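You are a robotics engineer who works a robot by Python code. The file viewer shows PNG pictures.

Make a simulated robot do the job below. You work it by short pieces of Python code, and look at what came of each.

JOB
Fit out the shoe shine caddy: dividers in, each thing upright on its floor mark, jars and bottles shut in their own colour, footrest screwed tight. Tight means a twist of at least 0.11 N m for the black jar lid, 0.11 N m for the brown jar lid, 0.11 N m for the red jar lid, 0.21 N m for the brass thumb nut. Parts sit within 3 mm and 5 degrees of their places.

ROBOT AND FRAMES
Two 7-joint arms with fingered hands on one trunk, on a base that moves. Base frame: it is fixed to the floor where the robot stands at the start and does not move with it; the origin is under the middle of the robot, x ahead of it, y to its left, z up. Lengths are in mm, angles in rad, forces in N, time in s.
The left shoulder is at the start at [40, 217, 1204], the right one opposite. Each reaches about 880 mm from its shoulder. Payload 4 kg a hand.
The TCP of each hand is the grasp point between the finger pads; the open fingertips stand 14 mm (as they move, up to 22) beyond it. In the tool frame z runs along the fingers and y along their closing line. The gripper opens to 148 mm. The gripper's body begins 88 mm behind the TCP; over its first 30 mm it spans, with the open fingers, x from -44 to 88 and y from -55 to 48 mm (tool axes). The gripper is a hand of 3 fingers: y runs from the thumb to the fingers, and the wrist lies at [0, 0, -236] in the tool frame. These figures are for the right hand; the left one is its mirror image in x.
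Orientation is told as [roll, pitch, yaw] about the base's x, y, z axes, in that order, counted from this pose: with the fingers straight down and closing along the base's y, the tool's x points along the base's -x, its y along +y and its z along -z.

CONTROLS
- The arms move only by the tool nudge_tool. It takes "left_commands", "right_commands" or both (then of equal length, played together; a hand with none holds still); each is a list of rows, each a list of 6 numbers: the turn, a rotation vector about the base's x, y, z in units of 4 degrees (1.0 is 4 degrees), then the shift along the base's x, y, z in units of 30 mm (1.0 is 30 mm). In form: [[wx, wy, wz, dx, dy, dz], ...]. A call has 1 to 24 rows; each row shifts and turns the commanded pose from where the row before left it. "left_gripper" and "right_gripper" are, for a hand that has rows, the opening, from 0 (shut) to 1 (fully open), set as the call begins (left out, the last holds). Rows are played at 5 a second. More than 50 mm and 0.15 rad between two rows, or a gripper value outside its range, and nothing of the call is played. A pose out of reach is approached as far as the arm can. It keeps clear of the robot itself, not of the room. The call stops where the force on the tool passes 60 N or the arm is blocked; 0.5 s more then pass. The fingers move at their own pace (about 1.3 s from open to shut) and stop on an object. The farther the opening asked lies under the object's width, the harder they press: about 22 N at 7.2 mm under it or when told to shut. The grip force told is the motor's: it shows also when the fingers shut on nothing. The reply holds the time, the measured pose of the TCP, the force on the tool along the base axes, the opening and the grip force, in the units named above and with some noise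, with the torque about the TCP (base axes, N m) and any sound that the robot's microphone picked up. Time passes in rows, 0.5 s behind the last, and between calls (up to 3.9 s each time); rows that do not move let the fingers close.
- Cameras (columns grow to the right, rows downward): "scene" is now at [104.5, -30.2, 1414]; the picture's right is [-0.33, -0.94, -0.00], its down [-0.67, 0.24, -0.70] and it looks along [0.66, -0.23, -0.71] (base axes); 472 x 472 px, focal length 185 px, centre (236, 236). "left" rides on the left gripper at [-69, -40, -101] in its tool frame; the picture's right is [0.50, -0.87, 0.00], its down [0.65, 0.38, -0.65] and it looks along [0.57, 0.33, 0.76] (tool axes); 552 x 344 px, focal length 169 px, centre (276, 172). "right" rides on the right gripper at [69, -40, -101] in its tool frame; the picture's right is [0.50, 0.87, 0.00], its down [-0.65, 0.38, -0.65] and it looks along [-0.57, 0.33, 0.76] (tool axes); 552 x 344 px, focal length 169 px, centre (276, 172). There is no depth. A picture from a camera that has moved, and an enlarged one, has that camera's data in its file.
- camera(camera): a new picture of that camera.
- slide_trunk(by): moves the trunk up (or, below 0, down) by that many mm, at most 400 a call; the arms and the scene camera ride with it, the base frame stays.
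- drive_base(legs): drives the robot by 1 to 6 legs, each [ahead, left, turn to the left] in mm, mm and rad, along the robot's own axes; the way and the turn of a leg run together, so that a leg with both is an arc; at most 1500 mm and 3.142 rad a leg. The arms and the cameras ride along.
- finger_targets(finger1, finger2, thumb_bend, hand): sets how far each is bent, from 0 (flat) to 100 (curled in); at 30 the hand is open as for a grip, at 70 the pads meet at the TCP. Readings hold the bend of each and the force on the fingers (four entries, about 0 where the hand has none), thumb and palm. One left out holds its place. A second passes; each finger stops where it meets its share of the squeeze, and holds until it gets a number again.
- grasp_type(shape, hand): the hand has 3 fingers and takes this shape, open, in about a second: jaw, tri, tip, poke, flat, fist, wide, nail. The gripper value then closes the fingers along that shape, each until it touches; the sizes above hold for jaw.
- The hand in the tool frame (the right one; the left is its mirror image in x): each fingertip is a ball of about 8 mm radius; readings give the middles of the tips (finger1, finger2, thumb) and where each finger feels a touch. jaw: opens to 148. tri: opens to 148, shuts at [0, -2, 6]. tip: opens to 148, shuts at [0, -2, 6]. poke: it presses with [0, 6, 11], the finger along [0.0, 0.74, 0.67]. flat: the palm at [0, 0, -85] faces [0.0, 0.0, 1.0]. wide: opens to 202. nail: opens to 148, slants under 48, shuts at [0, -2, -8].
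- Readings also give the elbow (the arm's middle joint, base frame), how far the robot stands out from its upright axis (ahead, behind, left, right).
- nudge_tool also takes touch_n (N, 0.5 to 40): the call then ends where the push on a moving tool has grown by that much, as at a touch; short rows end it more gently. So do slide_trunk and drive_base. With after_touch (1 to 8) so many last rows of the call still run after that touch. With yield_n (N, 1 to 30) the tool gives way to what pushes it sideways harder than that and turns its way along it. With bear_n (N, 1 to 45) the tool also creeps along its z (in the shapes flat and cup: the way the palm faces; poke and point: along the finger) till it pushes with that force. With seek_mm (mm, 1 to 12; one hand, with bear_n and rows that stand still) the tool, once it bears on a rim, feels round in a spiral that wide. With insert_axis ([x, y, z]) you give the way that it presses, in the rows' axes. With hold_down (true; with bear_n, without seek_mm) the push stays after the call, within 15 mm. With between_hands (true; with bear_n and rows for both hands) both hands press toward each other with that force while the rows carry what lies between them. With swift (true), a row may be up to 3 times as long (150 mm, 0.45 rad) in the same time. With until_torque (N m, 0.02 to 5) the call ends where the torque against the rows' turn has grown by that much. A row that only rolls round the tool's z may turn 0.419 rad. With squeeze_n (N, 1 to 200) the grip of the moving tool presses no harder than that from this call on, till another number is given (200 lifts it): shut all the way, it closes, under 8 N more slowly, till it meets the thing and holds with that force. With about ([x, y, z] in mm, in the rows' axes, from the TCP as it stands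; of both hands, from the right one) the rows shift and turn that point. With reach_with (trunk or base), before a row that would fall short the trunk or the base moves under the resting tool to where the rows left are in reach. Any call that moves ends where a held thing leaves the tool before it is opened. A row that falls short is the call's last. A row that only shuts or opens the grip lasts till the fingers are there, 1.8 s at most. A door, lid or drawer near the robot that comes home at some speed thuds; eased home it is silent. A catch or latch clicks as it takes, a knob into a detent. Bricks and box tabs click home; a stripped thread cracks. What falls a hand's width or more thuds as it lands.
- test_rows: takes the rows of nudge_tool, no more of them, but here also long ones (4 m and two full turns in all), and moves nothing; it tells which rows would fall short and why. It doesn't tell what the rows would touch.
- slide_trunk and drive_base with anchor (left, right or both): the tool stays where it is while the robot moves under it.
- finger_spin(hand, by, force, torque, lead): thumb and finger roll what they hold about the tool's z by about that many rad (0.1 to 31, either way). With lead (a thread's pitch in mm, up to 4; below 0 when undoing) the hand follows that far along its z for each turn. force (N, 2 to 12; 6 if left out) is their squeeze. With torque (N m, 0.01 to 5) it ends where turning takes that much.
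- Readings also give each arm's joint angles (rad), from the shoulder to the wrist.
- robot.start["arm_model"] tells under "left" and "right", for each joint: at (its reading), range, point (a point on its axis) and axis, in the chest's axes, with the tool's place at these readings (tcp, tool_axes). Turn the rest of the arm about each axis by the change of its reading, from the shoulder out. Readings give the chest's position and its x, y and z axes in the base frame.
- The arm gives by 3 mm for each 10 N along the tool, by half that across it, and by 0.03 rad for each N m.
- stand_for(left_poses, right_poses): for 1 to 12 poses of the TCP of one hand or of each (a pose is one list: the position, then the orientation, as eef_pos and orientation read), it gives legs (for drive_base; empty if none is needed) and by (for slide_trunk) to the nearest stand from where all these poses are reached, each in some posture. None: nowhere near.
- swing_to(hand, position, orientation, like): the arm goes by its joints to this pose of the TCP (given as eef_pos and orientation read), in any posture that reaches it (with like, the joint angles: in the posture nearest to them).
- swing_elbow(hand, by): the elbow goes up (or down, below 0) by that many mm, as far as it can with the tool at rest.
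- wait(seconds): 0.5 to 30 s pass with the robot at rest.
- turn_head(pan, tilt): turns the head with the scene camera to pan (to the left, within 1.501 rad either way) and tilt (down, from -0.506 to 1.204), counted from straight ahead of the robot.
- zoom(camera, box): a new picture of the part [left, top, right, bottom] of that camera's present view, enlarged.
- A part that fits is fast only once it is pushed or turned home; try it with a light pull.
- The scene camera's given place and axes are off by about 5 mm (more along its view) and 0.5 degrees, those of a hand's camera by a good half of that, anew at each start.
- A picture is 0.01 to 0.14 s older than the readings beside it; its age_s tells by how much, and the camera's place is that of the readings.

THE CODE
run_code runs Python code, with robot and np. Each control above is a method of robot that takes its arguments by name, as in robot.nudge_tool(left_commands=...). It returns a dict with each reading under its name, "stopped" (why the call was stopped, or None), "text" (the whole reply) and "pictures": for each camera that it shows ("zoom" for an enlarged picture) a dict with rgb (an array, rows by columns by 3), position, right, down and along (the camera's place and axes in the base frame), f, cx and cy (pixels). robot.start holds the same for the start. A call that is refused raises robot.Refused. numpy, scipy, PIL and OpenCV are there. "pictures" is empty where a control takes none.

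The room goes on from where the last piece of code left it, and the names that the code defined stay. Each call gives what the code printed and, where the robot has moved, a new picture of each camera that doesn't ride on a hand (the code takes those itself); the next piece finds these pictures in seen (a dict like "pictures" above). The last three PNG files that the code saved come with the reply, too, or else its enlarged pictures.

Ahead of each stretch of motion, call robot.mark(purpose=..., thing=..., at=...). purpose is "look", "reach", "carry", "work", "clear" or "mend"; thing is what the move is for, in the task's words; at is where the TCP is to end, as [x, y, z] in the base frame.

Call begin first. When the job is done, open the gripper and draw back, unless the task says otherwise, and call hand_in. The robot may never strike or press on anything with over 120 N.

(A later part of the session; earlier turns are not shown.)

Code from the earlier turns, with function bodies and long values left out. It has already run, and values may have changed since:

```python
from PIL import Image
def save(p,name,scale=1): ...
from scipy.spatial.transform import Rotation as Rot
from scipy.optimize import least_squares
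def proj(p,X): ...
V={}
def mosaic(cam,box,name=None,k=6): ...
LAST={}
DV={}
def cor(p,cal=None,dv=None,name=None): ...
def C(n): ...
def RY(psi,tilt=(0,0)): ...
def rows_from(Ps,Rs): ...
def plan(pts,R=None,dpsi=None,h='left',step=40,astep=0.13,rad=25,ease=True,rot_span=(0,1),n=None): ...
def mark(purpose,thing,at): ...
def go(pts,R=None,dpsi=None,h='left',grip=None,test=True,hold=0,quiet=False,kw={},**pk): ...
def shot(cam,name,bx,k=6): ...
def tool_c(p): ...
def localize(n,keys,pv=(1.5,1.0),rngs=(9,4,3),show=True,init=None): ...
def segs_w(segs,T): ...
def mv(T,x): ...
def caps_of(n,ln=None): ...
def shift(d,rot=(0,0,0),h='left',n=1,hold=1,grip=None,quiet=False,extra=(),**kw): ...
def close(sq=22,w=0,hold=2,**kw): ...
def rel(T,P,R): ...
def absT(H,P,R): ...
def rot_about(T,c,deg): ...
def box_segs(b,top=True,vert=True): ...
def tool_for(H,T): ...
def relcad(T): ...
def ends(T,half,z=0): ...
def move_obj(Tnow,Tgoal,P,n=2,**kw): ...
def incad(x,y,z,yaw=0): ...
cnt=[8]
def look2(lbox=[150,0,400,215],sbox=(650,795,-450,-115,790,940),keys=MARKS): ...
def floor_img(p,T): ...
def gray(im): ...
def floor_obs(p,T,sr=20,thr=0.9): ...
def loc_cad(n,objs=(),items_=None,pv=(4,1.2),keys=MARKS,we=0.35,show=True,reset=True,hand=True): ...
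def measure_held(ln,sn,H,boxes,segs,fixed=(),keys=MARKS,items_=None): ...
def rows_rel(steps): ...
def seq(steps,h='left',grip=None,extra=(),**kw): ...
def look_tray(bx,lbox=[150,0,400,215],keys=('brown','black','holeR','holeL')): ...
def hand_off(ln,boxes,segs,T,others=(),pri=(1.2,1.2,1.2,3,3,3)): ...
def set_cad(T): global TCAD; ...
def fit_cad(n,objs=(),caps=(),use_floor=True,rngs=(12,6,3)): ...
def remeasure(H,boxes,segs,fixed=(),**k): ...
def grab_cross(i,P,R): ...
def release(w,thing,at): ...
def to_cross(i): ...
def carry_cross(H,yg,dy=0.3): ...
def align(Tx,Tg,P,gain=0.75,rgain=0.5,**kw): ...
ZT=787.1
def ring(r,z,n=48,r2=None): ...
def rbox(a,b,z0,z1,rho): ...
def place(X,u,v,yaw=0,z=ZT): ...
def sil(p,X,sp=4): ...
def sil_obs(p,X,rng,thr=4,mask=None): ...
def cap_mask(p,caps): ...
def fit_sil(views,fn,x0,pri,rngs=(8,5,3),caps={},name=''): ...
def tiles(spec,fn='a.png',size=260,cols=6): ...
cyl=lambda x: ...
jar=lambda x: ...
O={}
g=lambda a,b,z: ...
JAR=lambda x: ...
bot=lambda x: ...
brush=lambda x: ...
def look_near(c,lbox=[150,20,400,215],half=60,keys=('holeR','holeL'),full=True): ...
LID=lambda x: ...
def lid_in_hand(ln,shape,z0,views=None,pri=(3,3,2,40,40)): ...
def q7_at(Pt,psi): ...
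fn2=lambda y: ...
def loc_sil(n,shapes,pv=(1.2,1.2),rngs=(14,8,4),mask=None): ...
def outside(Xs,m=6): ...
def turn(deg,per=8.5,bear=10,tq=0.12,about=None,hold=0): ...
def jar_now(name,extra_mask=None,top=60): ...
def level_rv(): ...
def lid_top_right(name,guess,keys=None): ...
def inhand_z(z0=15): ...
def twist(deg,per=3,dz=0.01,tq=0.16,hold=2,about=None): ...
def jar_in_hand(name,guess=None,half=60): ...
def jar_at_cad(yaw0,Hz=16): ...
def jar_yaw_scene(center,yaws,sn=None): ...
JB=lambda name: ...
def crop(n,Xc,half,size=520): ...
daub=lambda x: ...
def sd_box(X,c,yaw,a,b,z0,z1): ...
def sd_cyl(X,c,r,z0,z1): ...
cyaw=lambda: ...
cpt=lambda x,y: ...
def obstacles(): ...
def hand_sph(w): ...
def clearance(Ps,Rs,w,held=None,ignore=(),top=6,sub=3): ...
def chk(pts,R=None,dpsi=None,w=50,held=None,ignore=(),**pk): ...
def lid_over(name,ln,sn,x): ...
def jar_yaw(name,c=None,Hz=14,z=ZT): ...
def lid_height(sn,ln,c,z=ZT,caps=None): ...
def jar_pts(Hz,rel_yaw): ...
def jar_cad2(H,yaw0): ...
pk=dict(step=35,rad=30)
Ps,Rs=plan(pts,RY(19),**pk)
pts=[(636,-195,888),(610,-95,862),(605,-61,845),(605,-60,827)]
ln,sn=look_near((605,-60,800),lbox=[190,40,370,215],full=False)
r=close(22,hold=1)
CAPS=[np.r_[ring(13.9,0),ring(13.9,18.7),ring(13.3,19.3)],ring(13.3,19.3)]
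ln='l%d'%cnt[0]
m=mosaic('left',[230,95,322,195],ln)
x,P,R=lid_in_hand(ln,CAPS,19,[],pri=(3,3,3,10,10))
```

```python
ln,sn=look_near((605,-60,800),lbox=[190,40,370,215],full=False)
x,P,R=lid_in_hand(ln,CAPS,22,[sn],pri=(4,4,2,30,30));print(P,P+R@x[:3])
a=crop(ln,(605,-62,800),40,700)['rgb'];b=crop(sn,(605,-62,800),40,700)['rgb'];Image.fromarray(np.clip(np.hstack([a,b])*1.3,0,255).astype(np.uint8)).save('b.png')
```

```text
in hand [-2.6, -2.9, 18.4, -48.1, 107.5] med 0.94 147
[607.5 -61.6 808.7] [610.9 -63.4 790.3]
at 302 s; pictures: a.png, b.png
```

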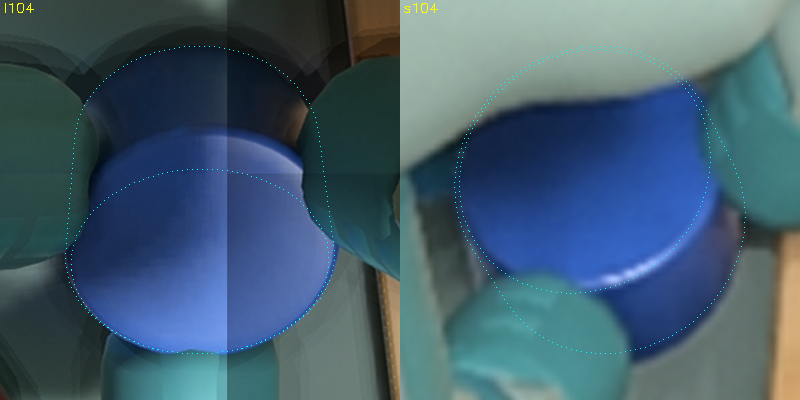

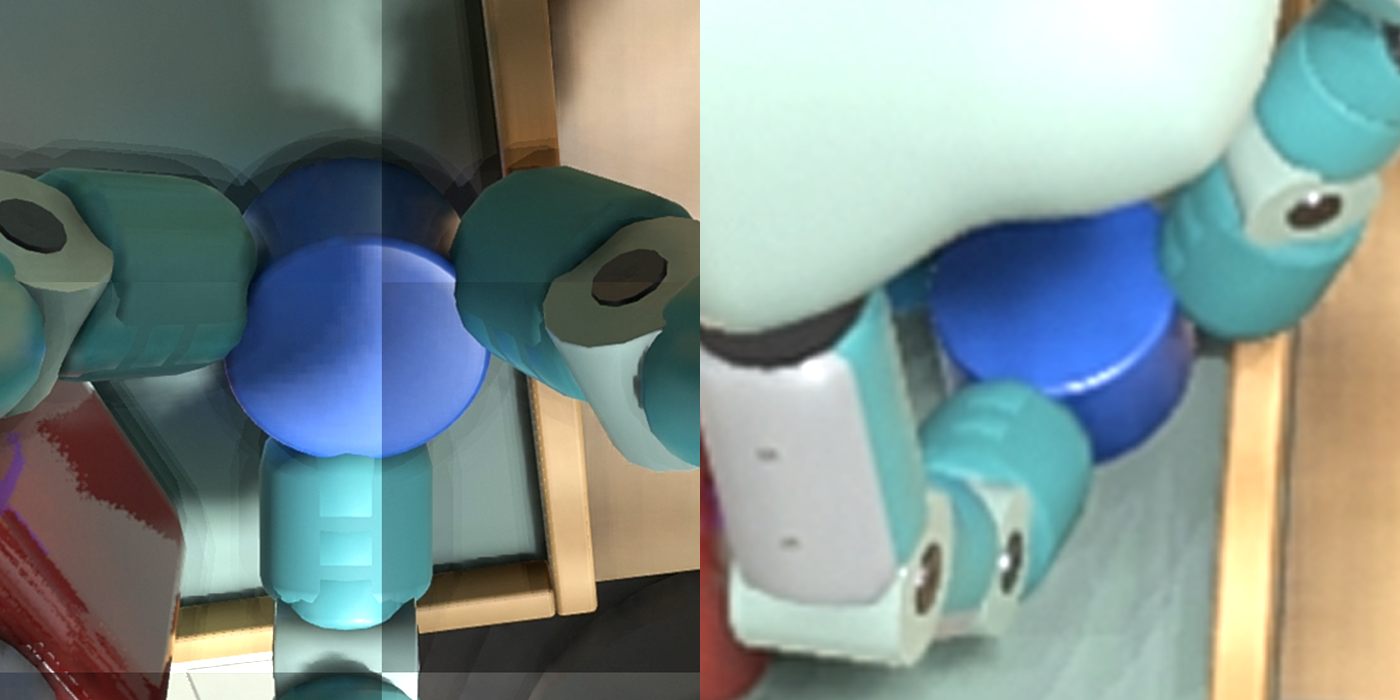

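```python
qa=crop(ln,(605,-62,800),40,700);qb=crop(sn,(605,-62,800),40,700)
def circ_fit(items,x0,pri,P,R):
    # items: (view, r, height above base, pts)
    def f(x):
        Rt=Rot.from_rotvec([x[3]/1000,x[4]/1000,0]).as_matrix();L=[]
        for p,r_,h_,pts_ in items:
            a=np.linspace(0,2*np.pi,721);X=np.c_[r_*np.cos(a),r_*np.sin(a),0*a-h_]@Rt.T+x[:3];q=proj(p,X@R.T+P)
            for z in np.array(pts_,float):
                i=np.argmin(((q-z)**2).sum(1)[:-1]);t=q[i+1]-q[i];L.append(((z-q[i])@[t[1],-t[0]])/np.linalg.norm(t)/1.5)
        return np.r_[L,(x-x0)/np.array(pri)]
    s=least_squares(f,np.array(x0,float),diff_step=1e-3);print(s.x,np.round(s.fun,1));return s.x
P,R=tool_c(C(ln))
x=circ_fit([(qa,13.8,18.9,[(345,237),(370,457),(225,362),(490,350),(270,265),(430,252),(255,420),(455,425)]),(qa,13.9,0,[(355,158),(275,182),(435,182),(245,212)])],[-2.3,-2.8,22,0.1,0.1],[3,3,3,40,40],P,R)
sh=[(X@Rot.from_rotvec([x[3]/1000,x[4]/1000,0]).as_matrix().T*[1,1,-1]+x[:3])@R.T+P for X in CAPS]
tiles([(ln,sh),(sn,sh)],size=500,cols=2);print(P+R@x[:3])
```

```text
[ -2.2  -2.6  17.5 -54.7  46.6] [-0.1 -1.3  0.5 -0.1  0.4  0.5 -0.3  1.5 -2.  -0.3  0.7  1.4  0.   0.1 -1.5 -1.4  1.2]
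[610.3 -63.3 791.2]
at 302 s; pictures: a.png
```

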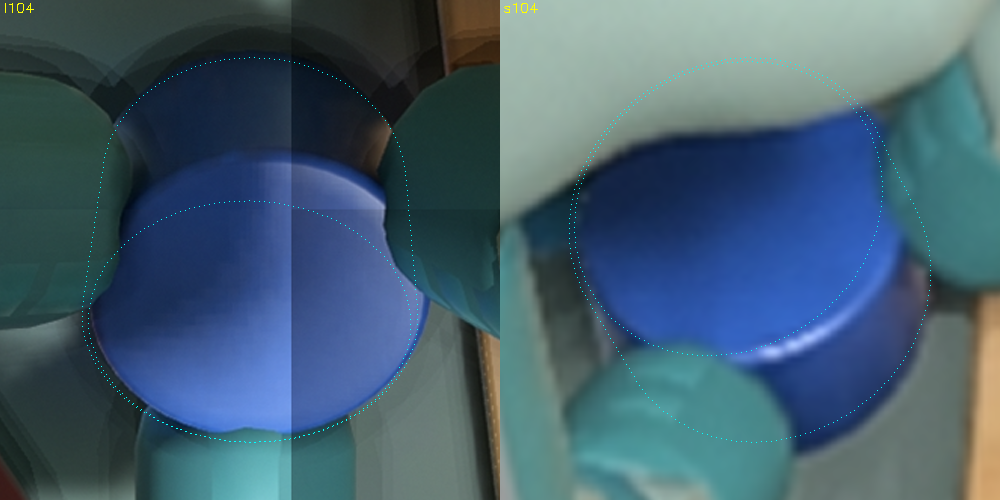

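```python
def held_sh(shape,x,P,R): return [((X*[1,1,-1])@Rot.from_rotvec([x[3]/1000,x[4]/1000,0]).as_matrix().T+x[:3])@R.T+P for X in shape]
sh=held_sh(CAPS,x,P,R);tiles([(ln,sh),(sn,sh)],size=500,cols=2)
q1=crop('l102',(560,-80,791),45,600);q2=crop('s101',(560,-80,791),45,600);q3=crop('l104',(560,-80,791),45,600)
Image.fromarray(np.hstack([q1['rgb'],q2['rgb'],q3['rgb']])).save('b.png')
```

```text
at 302 s; pictures: a.png, b.png
```

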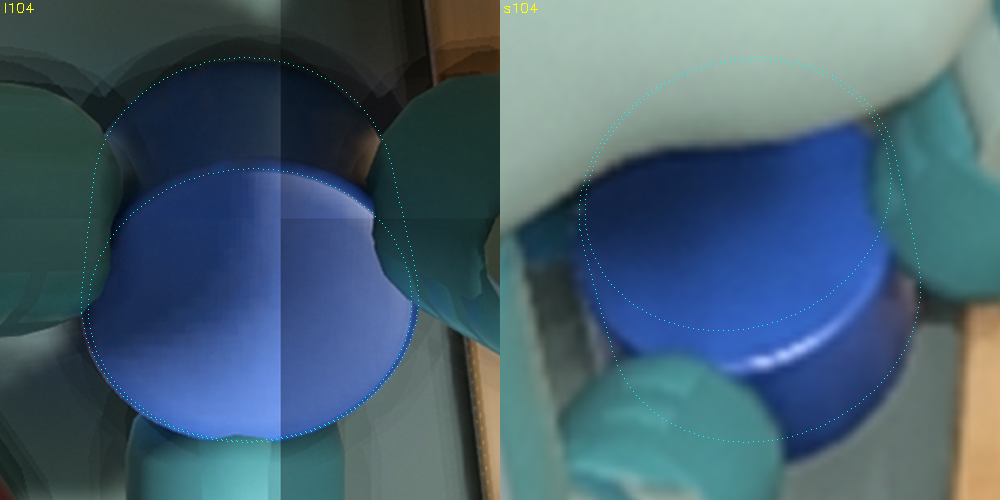

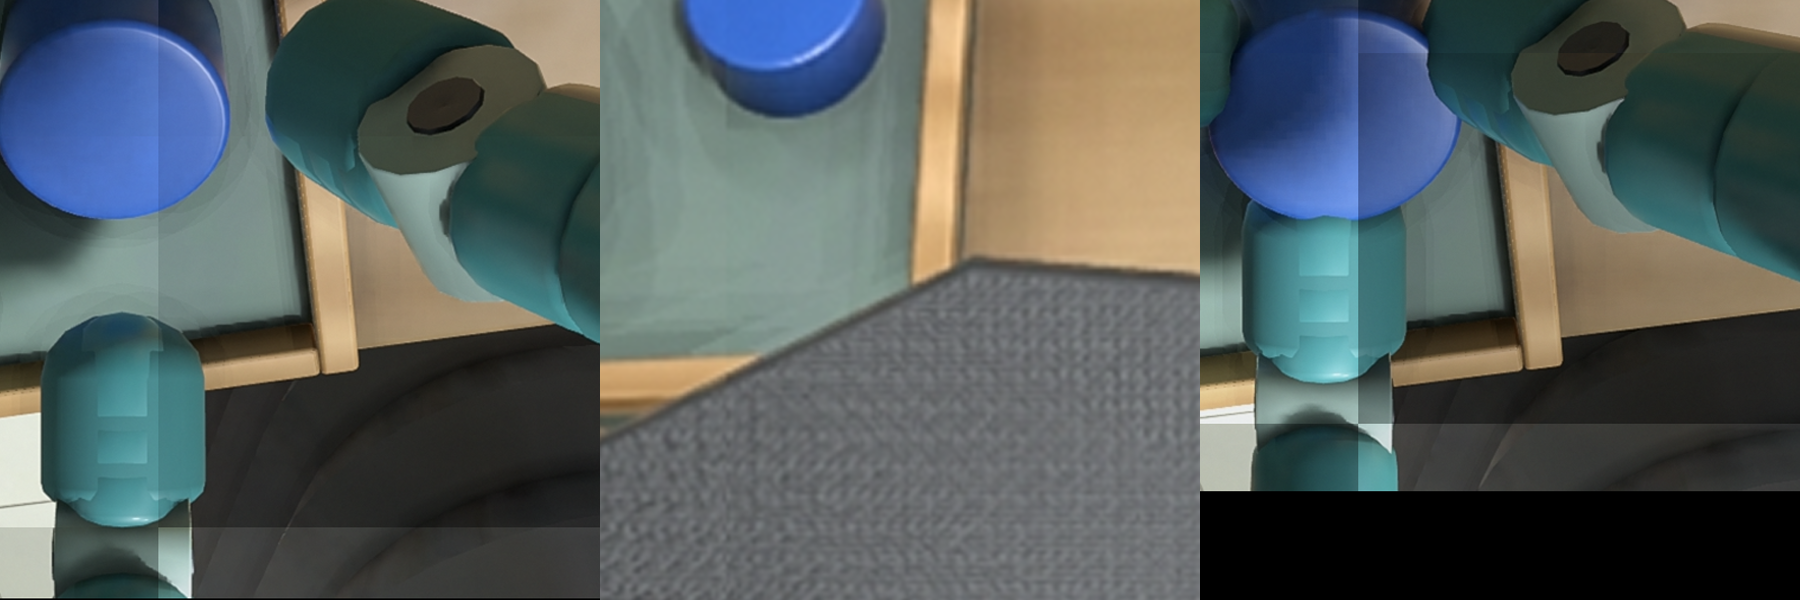

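```python
def circ_fit2(hand_items,scene_items,x0,pri,P,R,Pm):
    a=np.linspace(0,2*np.pi,721)
    def f(x):
        Rt=Rot.from_rotvec([x[3]/1000,x[4]/1000,0]).as_matrix();L=[]
        for items,Pp,sg in((hand_items,P,1.5),(scene_items,Pm+x[5:8],2.)):
          for p,r_,h_,pts_ in items:
            X=np.c_[r_*np.cos(a),r_*np.sin(a),0*a-h_]@Rt.T+x[:3];q=proj(p,X@R.T+Pp)
            for z in np.array(pts_,float):
                i=np.argmin(((q-z)**2).sum(1)[:-1]);t=q[i+1]-q[i];L.append(((z-q[i])@[t[1],-t[0]])/np.linalg.norm(t)/sg)
        return np.r_[L,(x-x0)/np.array(pri)]
    s=least_squares(f,np.array(x0,float),diff_step=1e-3);print(s.x,np.round(s.fun,1));return s.x
Pm=np.array([605.2,-61.9,808.9])
x8=circ_fit2([(qa,13.8,18.9,[(345,237),(370,457),(225,362),(490,350),(270,265),(430,252),(255,420),(455,425)]),(qa,13.9,0,[(355,158),(275,182),(435,182),(245,212)])],
 [(qb,13.8,18.9,[(229,290),(250,348),(375,393),(440,368),(465,212)]),(qb,13.9,0,[(400,462),(450,438),(485,390),(496,340)])],[-2.3,-2.8,20,0.1,0.1,.01,.01,.01],[3,3,3,60,60,.7,.7,.7],P,R,Pm)
tiles([(ln,held_sh(CAPS,x8,P,R)),(sn,held_sh(CAPS,x8,Pm+x8[5:],R))],size=500,cols=2)
print(LAST['left_fingertips'],LAST['left_touch'])
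```

```text
[ -2.3  -2.4  17.6 -70.5  26.9  -0.5   0.2  -0. ] [ 0.9 -0.8  1.2 -0.4  2.   0.3 -0.2  2.  -2.2 -1.3  1.3 -0.   2.5  0.2  1.4  4.1  2.1 -2.  -0.9 -1.4  0.4 -0.   0.1 -0.8 -1.2  0.4 -0.8  0.2 -0. ]
[[-16.1, 9.9, 4.5], [12.3, 7.6, 3.6], [-0.7, -21.4, 3.8]] [[-13.3, 6.2, 4.7], [8.5, 5.3, 5.0], [0.1, -17.1, 4.1]]
at 302 s; pictures: a.png
```

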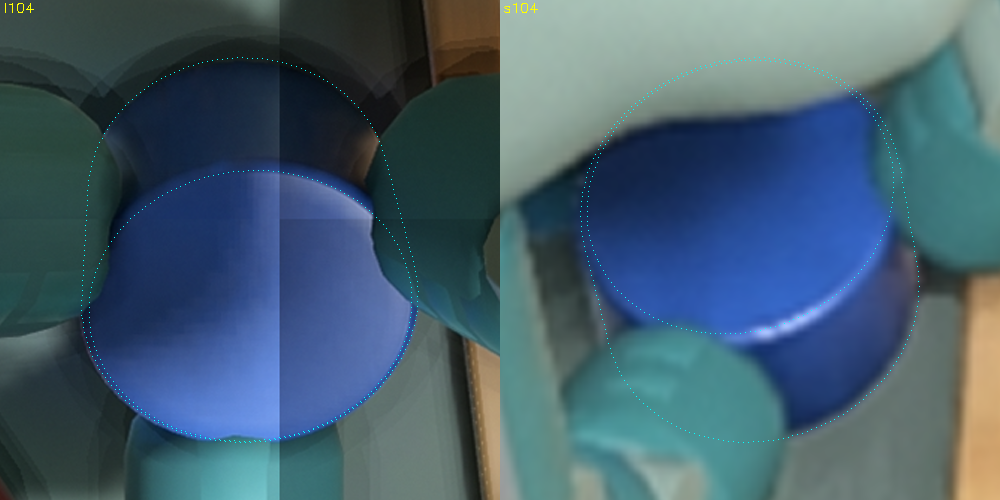

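```python
def Hcap(x): return (np.array(x[:3]),Rot.from_rotvec([x[3]/1000,x[4]/1000,0]).as_matrix())
xc=np.array([-2.3,-2.5,17.6,-62,35])
def tool_level(x,psi,base):
    H=Hcap(x);Rg=RY(psi)@H[1].T;return np.array(base,float)-Rg@H[0],Rg
b=O['blueb'];Pg,Rg=tool_level(xc,8,(b[0],b[1],869.5));print(Pg)
pts=[(609,-62,862),(650,20,885),(655,250,895),Pg]
pk=dict(step=40,rad=35)
held=np.r_[ring(14,17.6),ring(14,0)]+[-2.3,-2.5,0]
chk(pts,Rg,None,28,held=held,ignore=('bluecap','rim'),**pk)
Ps,Rs=plan(pts,Rg,**pk);print(robot.test_rows(left_commands=rows_from(Ps,Rs))['text'])
```

```text
[651.3 343.4 886.8]
clear: [('blueb', 8.4, [652, 338, 887]), ('red', 10.1, [605, -62, 809]), ('post+1', 28.4, [605, -62, 809]), ('caddy', 39.4, [605, -62, 809]), ('dark', 45.9, [654, 274, 893]), ('black', 58.7, [605, -62, 809])] 14 rows
every row is in reach
left fingertips at the last pose, as now bent (base frame): [[753.0, 66.0, 882.0], [725.0, 72.0, 881.0], [730.0, 41.0, 883.0]]
at 302 s; pictures: scene
```

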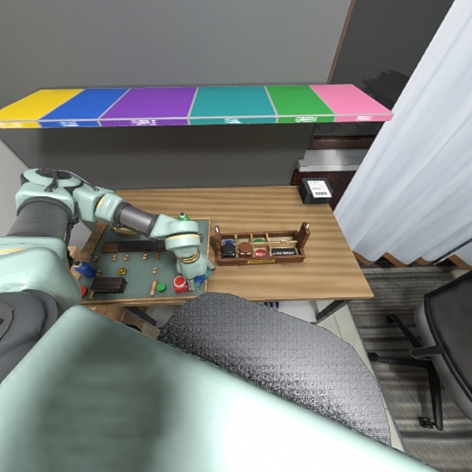

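```python
cnt[0]+=1;sn='s%d'%cnt[0];shot('scene',sn,(545,800,-20,380,785,865));localize(sn,('holeR','holeL'))
save(V[sn],'a.png',1.3)
b=O['blueb'].copy();fnb=lambda y:bot([y[0],y[1],*b[2:9],y[2]])
yb=fit_sil([sn],fnb,[b[0],b[1],b[9]],[5,5,5],name='blue bottle')
d=O['dark'].copy();fnd=lambda y:brush([*y,*d[3:]]);yd=fit_sil([sn],fnd,d[:3],[5,5,5],name='dark')
tiles([(sn,fnb(yb)),(sn,fnd(yd)),(sn,LID(O['redlid']))],fn='b.png',size=400,cols=3)
```

```text
s105 {'holeL': 24} rms 0.1 [-0.1 -0.  -0.1  0.   0.1 -0. ]
blue bottle [654.6, 339.9, -20.7] med 0.29 132
dark [593.3, 234.0, -2.6] med 0.24 132
at 302 s; pictures: a.png, b.png
```

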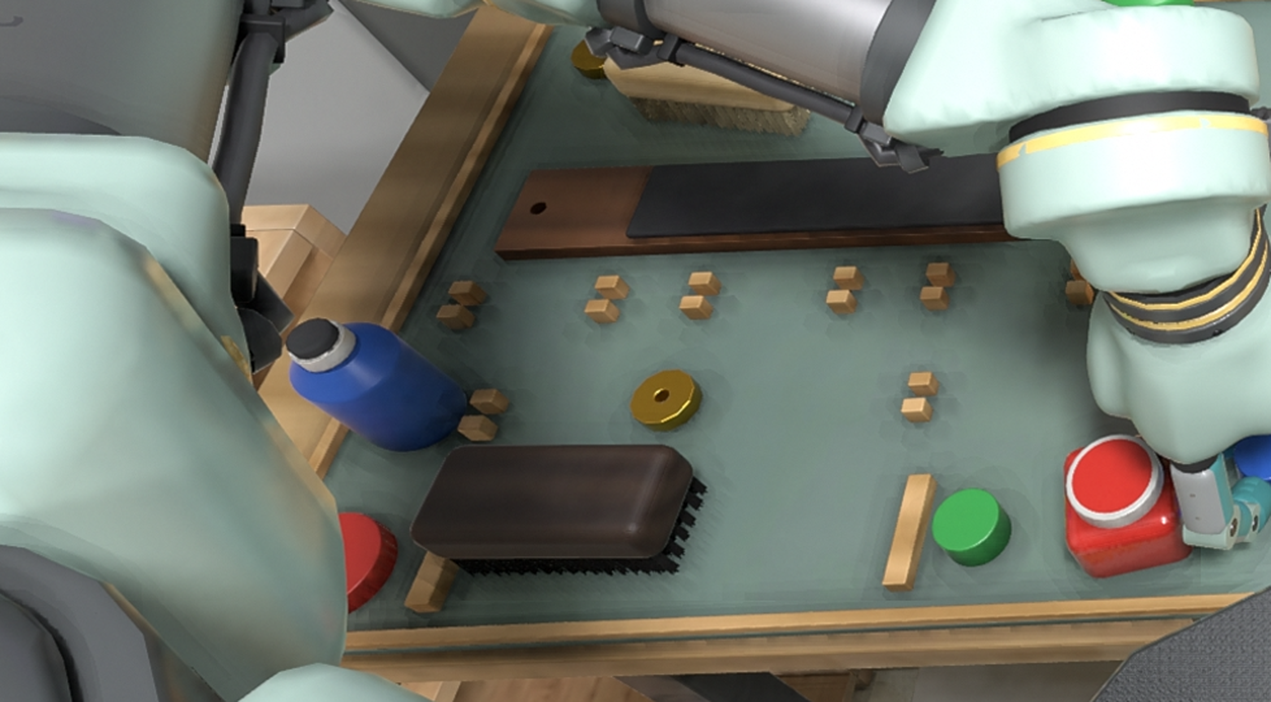

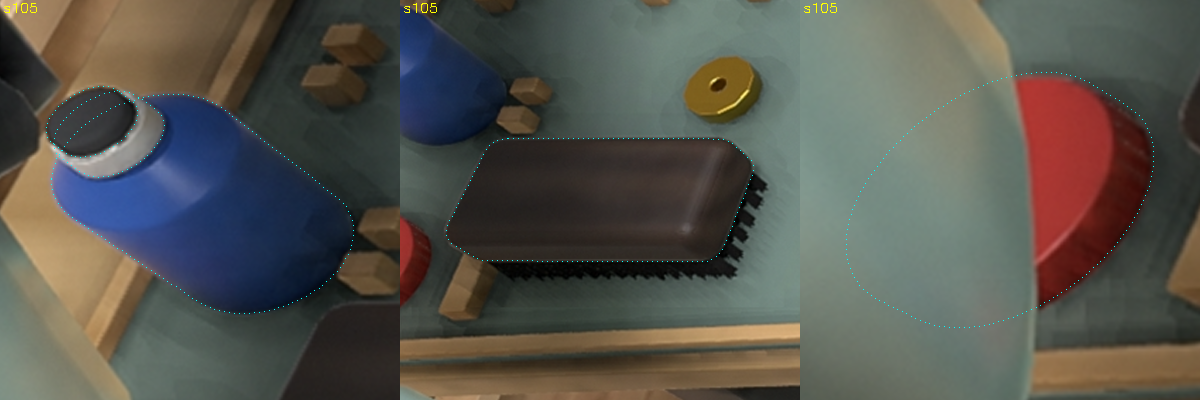

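```python
O['blueb'][[0,1,9]]=[654.6,340.0,-21];O['dark'][:3]=[593.4,234.1,-2.3]
mark('carry','blue cap',(651.3,343,868))
r=go(pts,Rg,hold=1,**pk)
ln,sn=look_near((655,340,850),lbox=[190,40,370,215],full=False)
qa=crop(ln,(654.6,340,865),42,800);qb=crop(sn,(654.6,340,855),55,800)
Image.fromarray(np.clip(np.hstack([qa['rgb'],qb['rgb']])*1.3,0,255).astype(np.uint8)).save('b.png');print(LAST['left_fingertips'],LAST['left_touch'])
```

```text
t 305.7 stop None | left uvz [654.6 345.2 885.7] rpy [-3.61, -1.89, 8.15] F [-1.5  0.1  0.6] Tq [0.014, 0.017, -0.05] w 29.3 gf 22.2
[[-15.9, 9.3, 3.7], [12.8, 7.2, 4.2], [0.2, -22.0, 4.3]] [[-12.8, 5.4, 4.1], [8.8, 3.7, 4.6], [-0.2, -17.1, 4.5]]
at 306 s; pictures: scene, b.png
```

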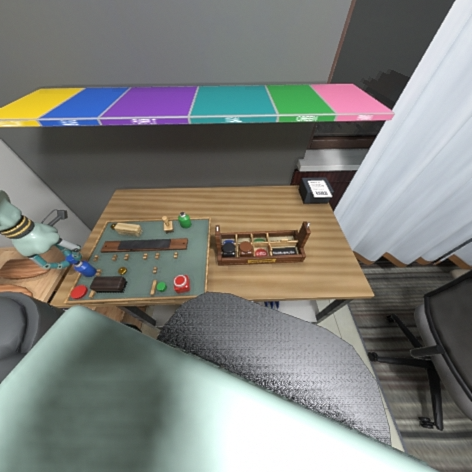

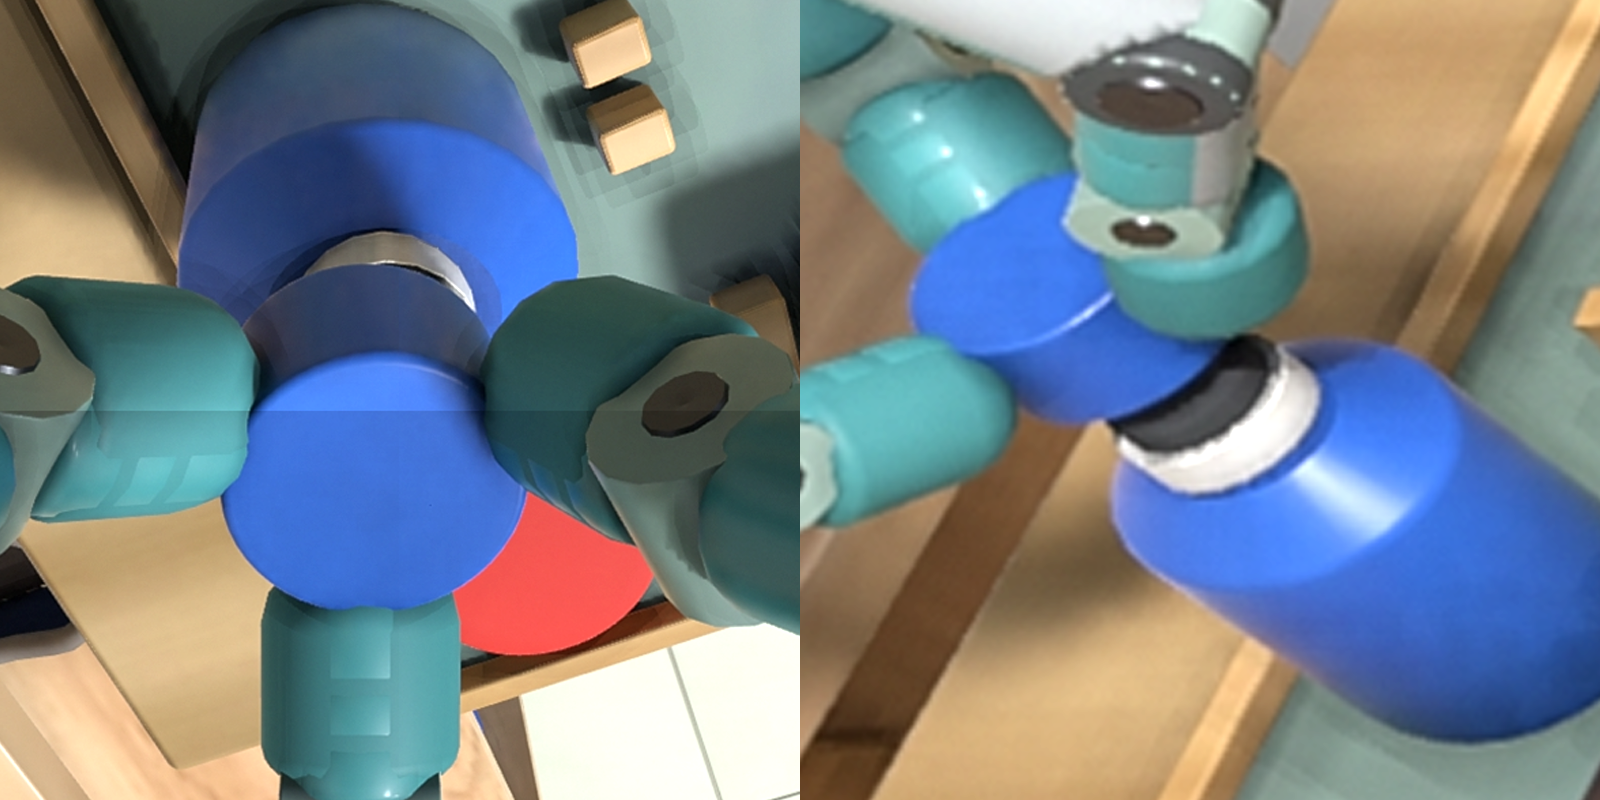

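```python
def bottle_loc(name,ln,xc,z=ZT):
    P,R=tool_c(C(ln));held=held_sh(CAPS,xc,P,R)[:1]
    B=[X+[0,0,z-ZT] for X in bot(O[name])[:2]]
    P2,R2=loc_sil(ln,B,pv=(1.2,0.8),rngs=(16,8,4),mask=outside(held,5));return P2,R2,B
P0,R0=tool_c(C(ln))
P,R,B=bottle_loc('blueb',ln,xc)
# pick coordinates refer to the crop made before localisation: keep its intrinsics, swap in the corrected pose
qa2=dict(qa,**{k:C(ln)[k] for k in('position','right','down','along')})
x8=circ_fit2([(qa2,13.8,18.9,[(385,352),(222,495),(527,490),(380,608),(285,378),(465,372),(265,570),(480,565)]),(qa2,13.9,0,[(375,263),(290,283),(445,290),(250,325),(485,335)])],
 [(qb,13.8,18.9,[(110,300),(160,215),(265,174),(190,350),(280,325),(130,330)]),(qb,13.9,0,[(275,422),(340,405),(400,365),(235,410)])],[-2.3,-2.5,17.6,-62,35,.01,.01,.01],[3,3,3,60,60,.5,.5,.5],P,R,P)
xc=x8[:5];sh=held_sh(CAPS,xc,P,R);tiles([(ln,sh+B),(sn,held_sh(CAPS,xc,P+x8[5:],R)+B)],size=700,cols=2)
print('cap base',P+R@xc[:3],'axis',-R@Hcap(xc)[1][:,2]*57.3)
```

```text
l106 loc [ 4.9 -0.2 -0.1  1.   1.8 -0.4] med 0.38 174 tool [654.6 345.1 886.9]
[  -1.7   -1.8   19.1 -108.7   38.4    0.5   -0.1    0.1] [-1.   2.3  1.8 -0.3  1.6 -0.  -1.2 -1.2  0.4  0.1 -1.3 -2.9  0.1  1.1  2.  -1.3  1.3  3.5 -1.8  0.4 -0.8 -1.9 -1.7  0.2  0.2  0.5 -0.8  0.1  0.9 -0.2  0.2]
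cap base [657.4 342.5 868.1] axis [ 0.4 -2.6 57.2]
at 306 s; pictures: a.png
```

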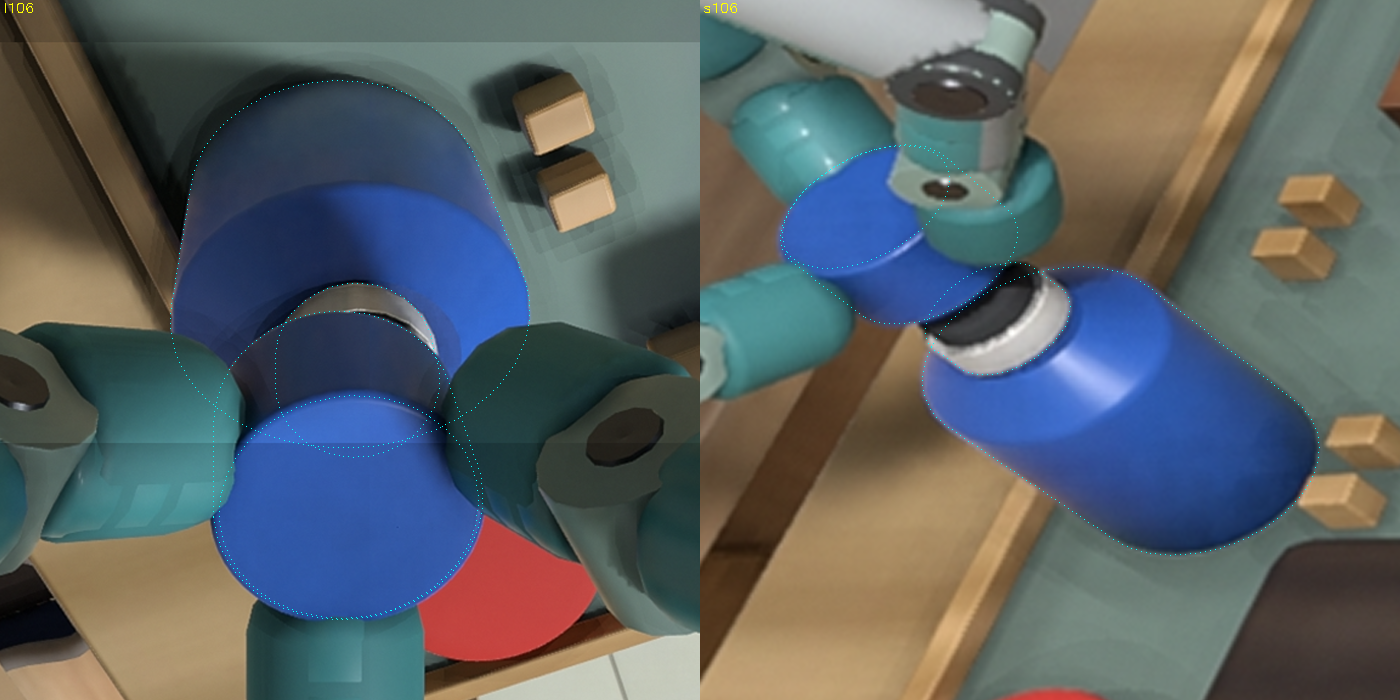

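```python
def cap_T(xc,P,R):
    ax=-R@Hcap(xc)[1][:,2];rv=np.cross([0,0,1],ax);return P+R@xc[:3],Rot.from_rotvec(rv).as_matrix()
Tc=cap_T(xc,P,R);Tg=(np.array([654.6,340,863]),np.eye(3))
d,rv=align(Tc,Tg,P,gain=0.85,rgain=0.75)
r=shift(d,rv,n=2,hold=1)
def cap_auto(name,xc,z=ZT,c=None):
    c=O[name][:2]
    ln,sn=look_near((*c,850),lbox=[190,40,370,215],full=False)
    P,R,B=bottle_loc(name,ln,xc,z);cp=caps_of(ln)
    fn=lambda y:held_sh(CAPS[:1],xc,P+y,R)
    y=fit_sil([sn],fn,[0,0,0],[1,1,.3],rngs=(8,5,3),caps={sn:cp},name='scene offset')
    print('cap base',P+R@xc[:3],'axis',-R@Hcap(xc)[1][:,2]*57.3,'bottle',c)
    tiles([(ln,held_sh(CAPS,xc,P,R)+B),(sn,held_sh(CAPS,xc,P,R)+B)],size=700,cols=2);return P,R,ln,sn
P,R,ln,sn=cap_auto('blueb',xc)
```

```text
move [-2.5 -1.5 -5.2] [-1.93, -0.3, 0.0]
t 307.2 stop None | left uvz [649.4 344.4 881.3] rpy [-5.5, -1.95, 8.37] F [-0.2 -0.1  0.8] Tq [-0.003, 0.032, 0.01] w 29.3 gf 21.7
l107 loc [-43.    0.    0.   -0.3  -8.5  -0. ] med 0.92 175 tool [653.6 342.5 878.1]
scene offset [-0.7, 0.7, 0.0] med 0.33 19
cap base [655.7 339.6 859.2] axis [ 2.5 -1.6 57.2] bottle [654.6 340. ]
at 307 s; pictures: scene, a.png
```

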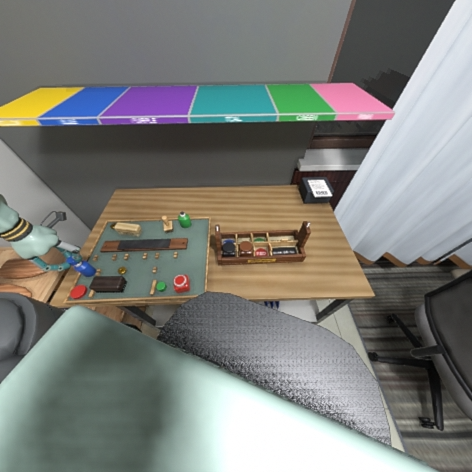

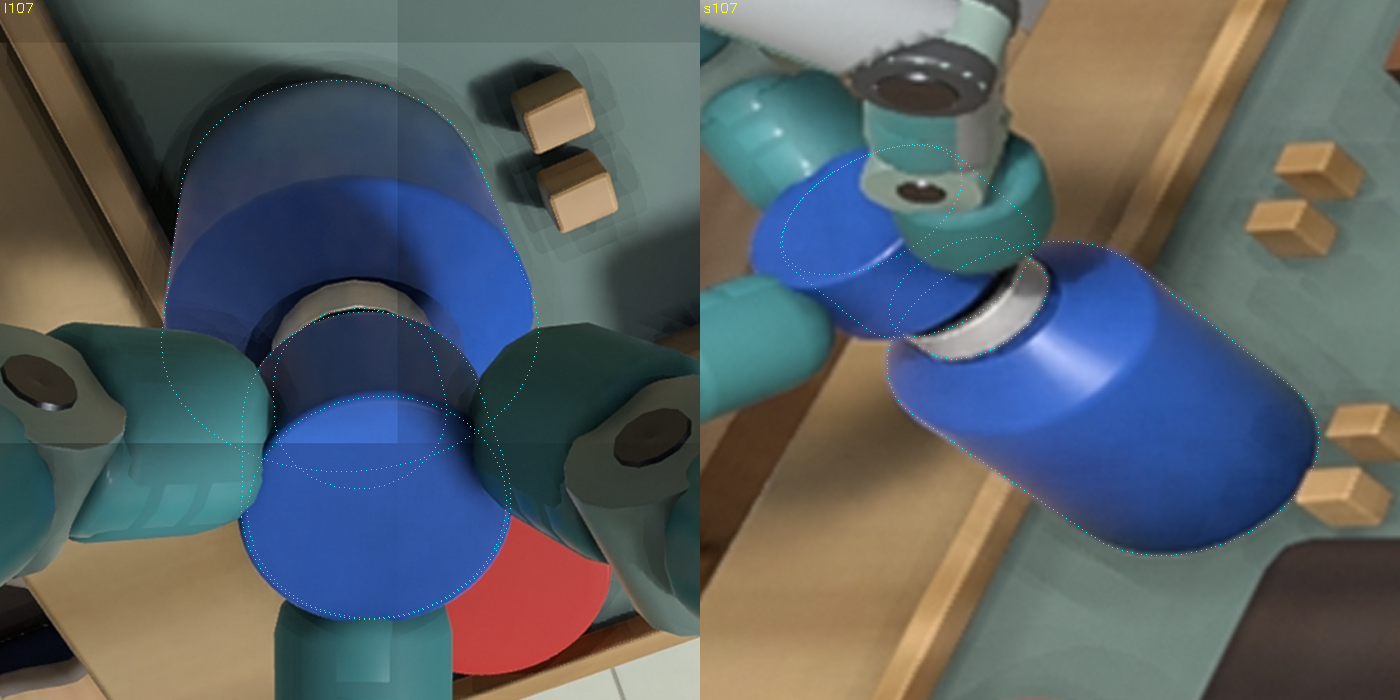

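```python
def rob(r,c): return np.sign(r)*c*np.sqrt(np.log1p((r/c)**2))
def loc_sil(n,shapes,pv=(1.2,1.2),rngs=(14,8,4),mask=None):
    DV[n]=np.zeros(6)
    for rng in rngs:
        p=C(n);cm=cap_mask(p,caps_of(n));mk=(lambda c:cm(c)&mask(p,c)) if mask else cm
        ob=[(X,*sil_obs(p,X,rng,mask=mk)) for X in shapes]
        def f(x):
            p=cor(V[n],None,x);return np.concatenate([rob((nn@proj(p,X).T).max(1)-np.sum(nn*q,1),max(1,rng/4)) for X,q,nn in ob if len(q)]+[x/np.repeat(pv,3)*3])
        s=least_squares(f,DV[n]);DV[n]=s.x
    P,R=tool_c(C(n));print(n,'loc',DV[n],'med',round(float(np.median(np.abs(s.fun))),2),len(s.fun),'tool',P);return P,R
def fit_sil(views,fn,x0,pri,rngs=(8,5,3),caps={},name='',mask=None):
    x0=np.array(x0,float);x=x0.copy();ps={n:C(n) for n in views}
    def mk(n):
        ms=([cap_mask(ps[n],caps[n])] if n in caps else [])+([lambda c:mask(ps[n],c)] if mask else [])
        return (lambda c:np.logical_and.reduce([m(c) for m in ms])) if ms else None
    for rng in rngs:
        ob=[(ps[n],j,*sil_obs(ps[n],X,rng,mask=mk(n))) for n in views for j,X in enumerate(fn(x))]
        def f(x):
            Xs=fn(x);return np.concatenate([rob((n@proj(p,Xs[j]).T).max(1)-np.sum(n*q,1),max(1,rng/5)) for p,j,q,n in ob if len(q)]+[(x-x0)/np.array(pri)])
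        s=least_squares(f,x);x=s.x
    print(name,np.round(x,1).tolist(),'med',round(float(np.median(np.abs(s.fun))),2),len(s.fun));return x
DV[ln]=np.zeros(6);print(tool_c(C(ln))[0])
P,R,B=bottle_loc('blueb',ln,xc)
print('cap base',P+R@xc[:3],'axis',-R@Hcap(xc)[1][:,2]*57.3)
tiles([(ln,held_sh(CAPS,xc,P,R)+B),(sn,held_sh(CAPS,xc,P,R)+B)],size=700,cols=2)
```

```text
[651.4 343.1 880. ]
l107 loc [ 0.2 -0.1 -0.  -0.1  1.5 -0.7] med 0.62 177 tool [650.7 343.6 881.4]
cap base [653.6 340.4 862.7] axis [ 0.2 -0.7 57.3]
at 307 s; pictures: a.png
```

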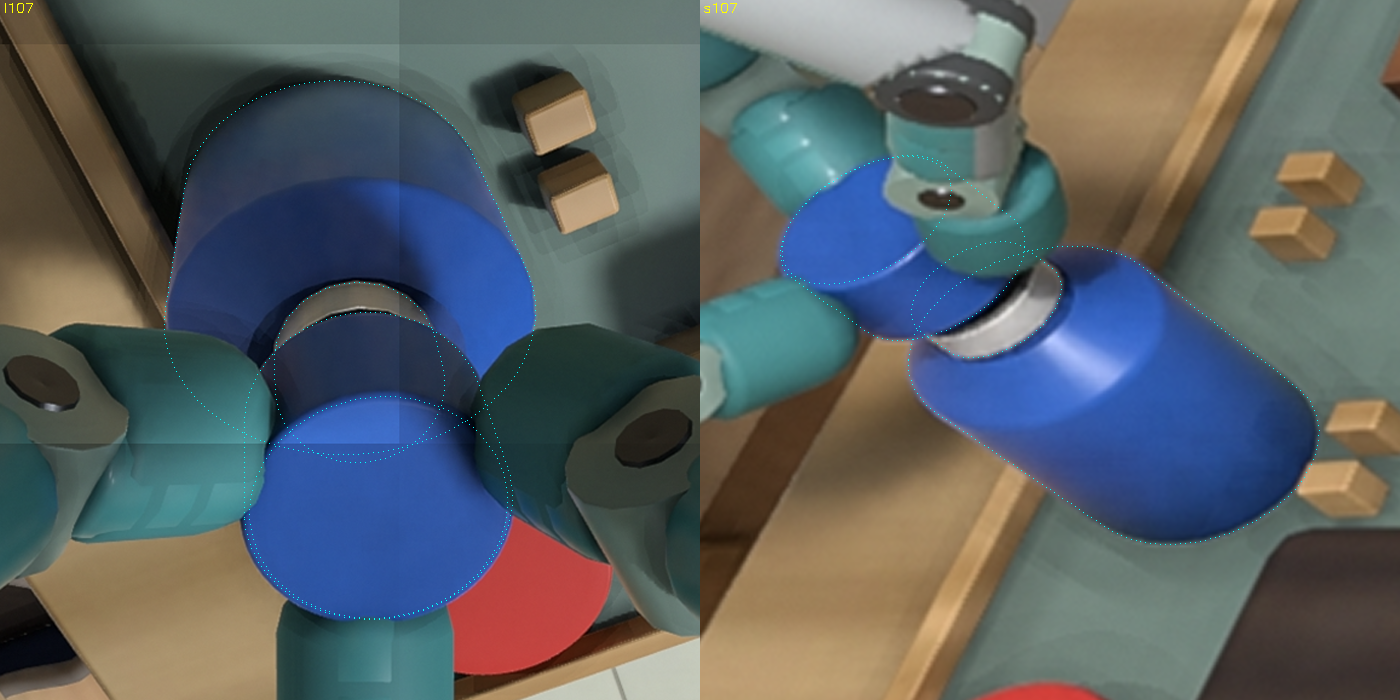

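```python
mark('work','blue cap',(651.5,343.3,866))
r=seq([(0.8,-0.3,-1.5)]+[(0,0,-2)]*4+[(0,0,-1.5)]*6,touch_n=5,extra=('left_finger forces','left_touch'))
P,R,ln,sn=cap_auto('blueb',xc)
```

```text
t 309.4 stop stopped in row 8 (left hand): the force on the tool changed by as much as was asked; the commanded pose now lies on the row's line, as far along as the tool got | left uvz [651.1 342.2 870.7] rpy [-5.5, -1.95, 8.37] F [-0.1  0.1  3.1] Tq [0.022, -0.001, 0.01] w 29.7 gf 21.8
    left_finger forces [20.3, 16.8, 0.0, 0.1, 22.1, 0.1]
    left_touch [[-11.6, 6.3, 3.5], [9.5, 4.4, 4.3], [-0.2, -18.1, 4.4]]
l108 loc [-0.4  0.   0.   0.1  0.9  0.2] med 0.35 141 tool [650.7 342.7 871.9]
scene offset [0.0, 1.1, 0.1] med 0.47 18
cap base [653.6 339.5 853.2] axis [ 0.2 -0.8 57.3] bottle [654.6 340. ]
at 309 s; pictures: scene, a.png
```

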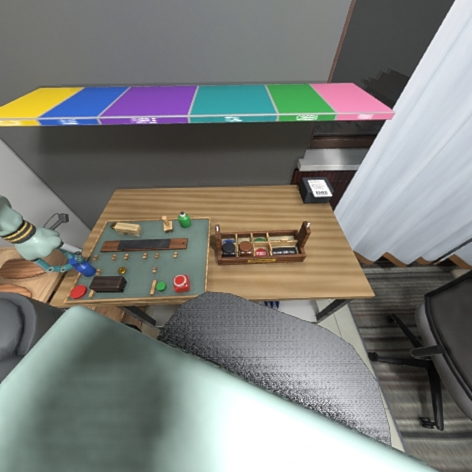

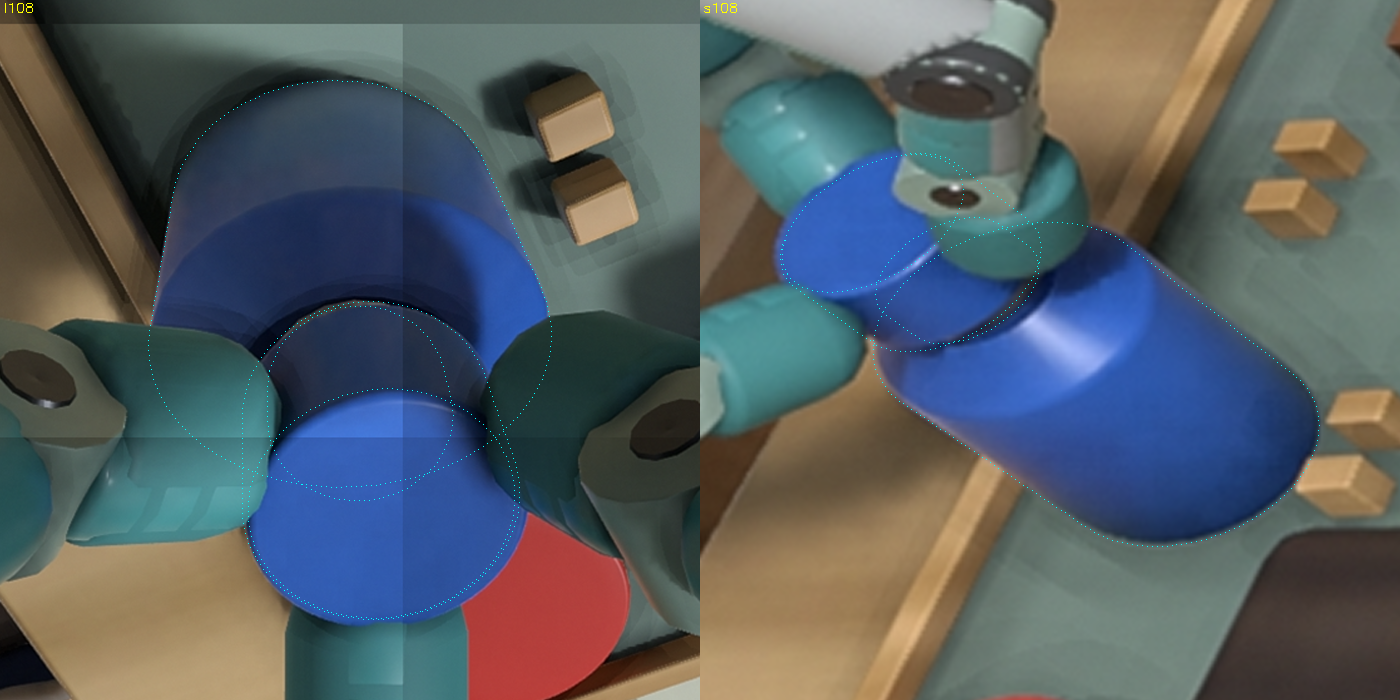

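```python
r=seq([(0.1,0,-1.2)]*4+[(0,0,-1.2)]*7,touch_n=20,extra=('left_finger forces','left_touch','left_fingertips'))
print([l for l in r['text'].split('\n') if 'sound' in l or 'click' in l])
P,R,ln,sn=cap_auto('blueb',xc)
```

```text
t 312.4 stop stopped in row 11 (left hand): the force on the tool changed by as much as was asked; the commanded pose now lies on the row's line, as far along as the tool got | left uvz [651.7 343.2 871. ] rpy [-5.67, -2.46, 8.37] F [-1.4 -0.1  7.6] Tq [-0.005, -0.089, -0.03] w 31.7 gf 22.2
    left_finger forces [21.1, 20.4, 0.1, 0.0, 20.8, 0.0]
    left_touch [[-11.9, 5.4, 4.5], [9.9, 3.0, 3.0], [0.2, -18.2, 4.4]]
    left_fingertips [[-15.2, 9.2, 2.8], [13.8, 5.8, 4.4], [-0.1, -22.8, 3.4]]
[]
l109 loc [-0.4 -0.4 -0.2 -0.1  0.9  0.4] med 0.43 140 tool [650.5 343.1 870.1]
scene offset [-0.4, 0.3, 0.0] med 0.58 20
cap base [653.5 339.9 851.4] axis [-0.2 -0.7 57.3] bottle [654.6 340. ]
at 313 s; pictures: scene, a.png
```

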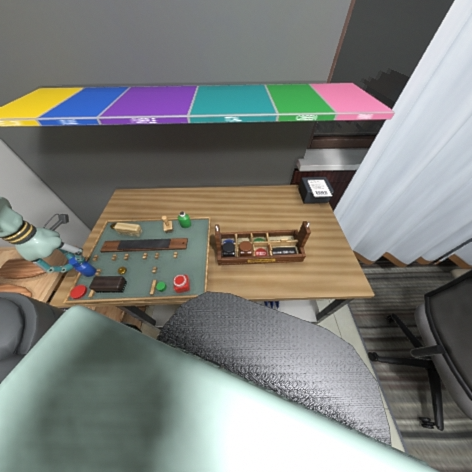

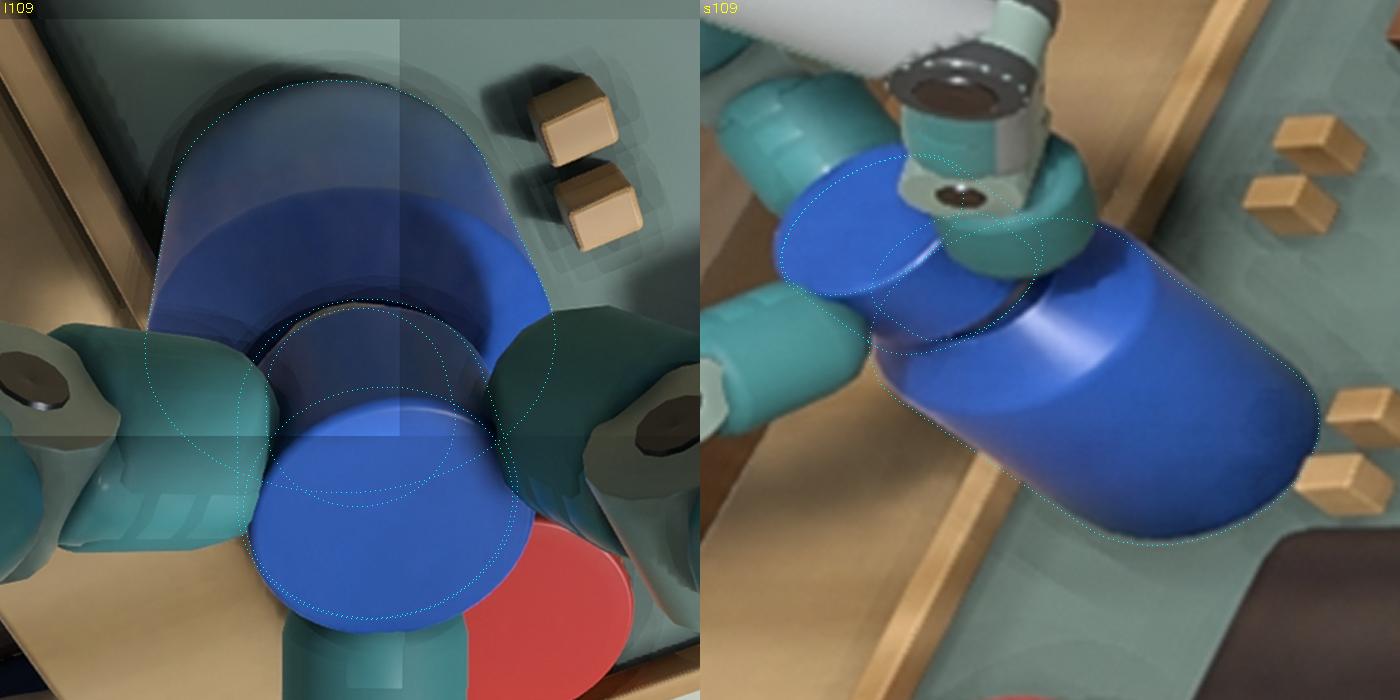

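```python
qa=crop(ln,(654.6,340,862),28,800);qb=crop(sn,(654.6,340,858),30,800)
Image.fromarray(np.clip(np.hstack([qa['rgb'],qb['rgb']])*1.6,0,255).astype(np.uint8)).save('b.png')
cnt[0]+=1;rn='r%d'%cnt[0];shot('right',rn,(620,690,300,380,785,900));qr=crop(rn,(654.6,340,850),60,600);save(qr,'a.png')
```

```text
at 313 s; pictures: b.png, a.png
```

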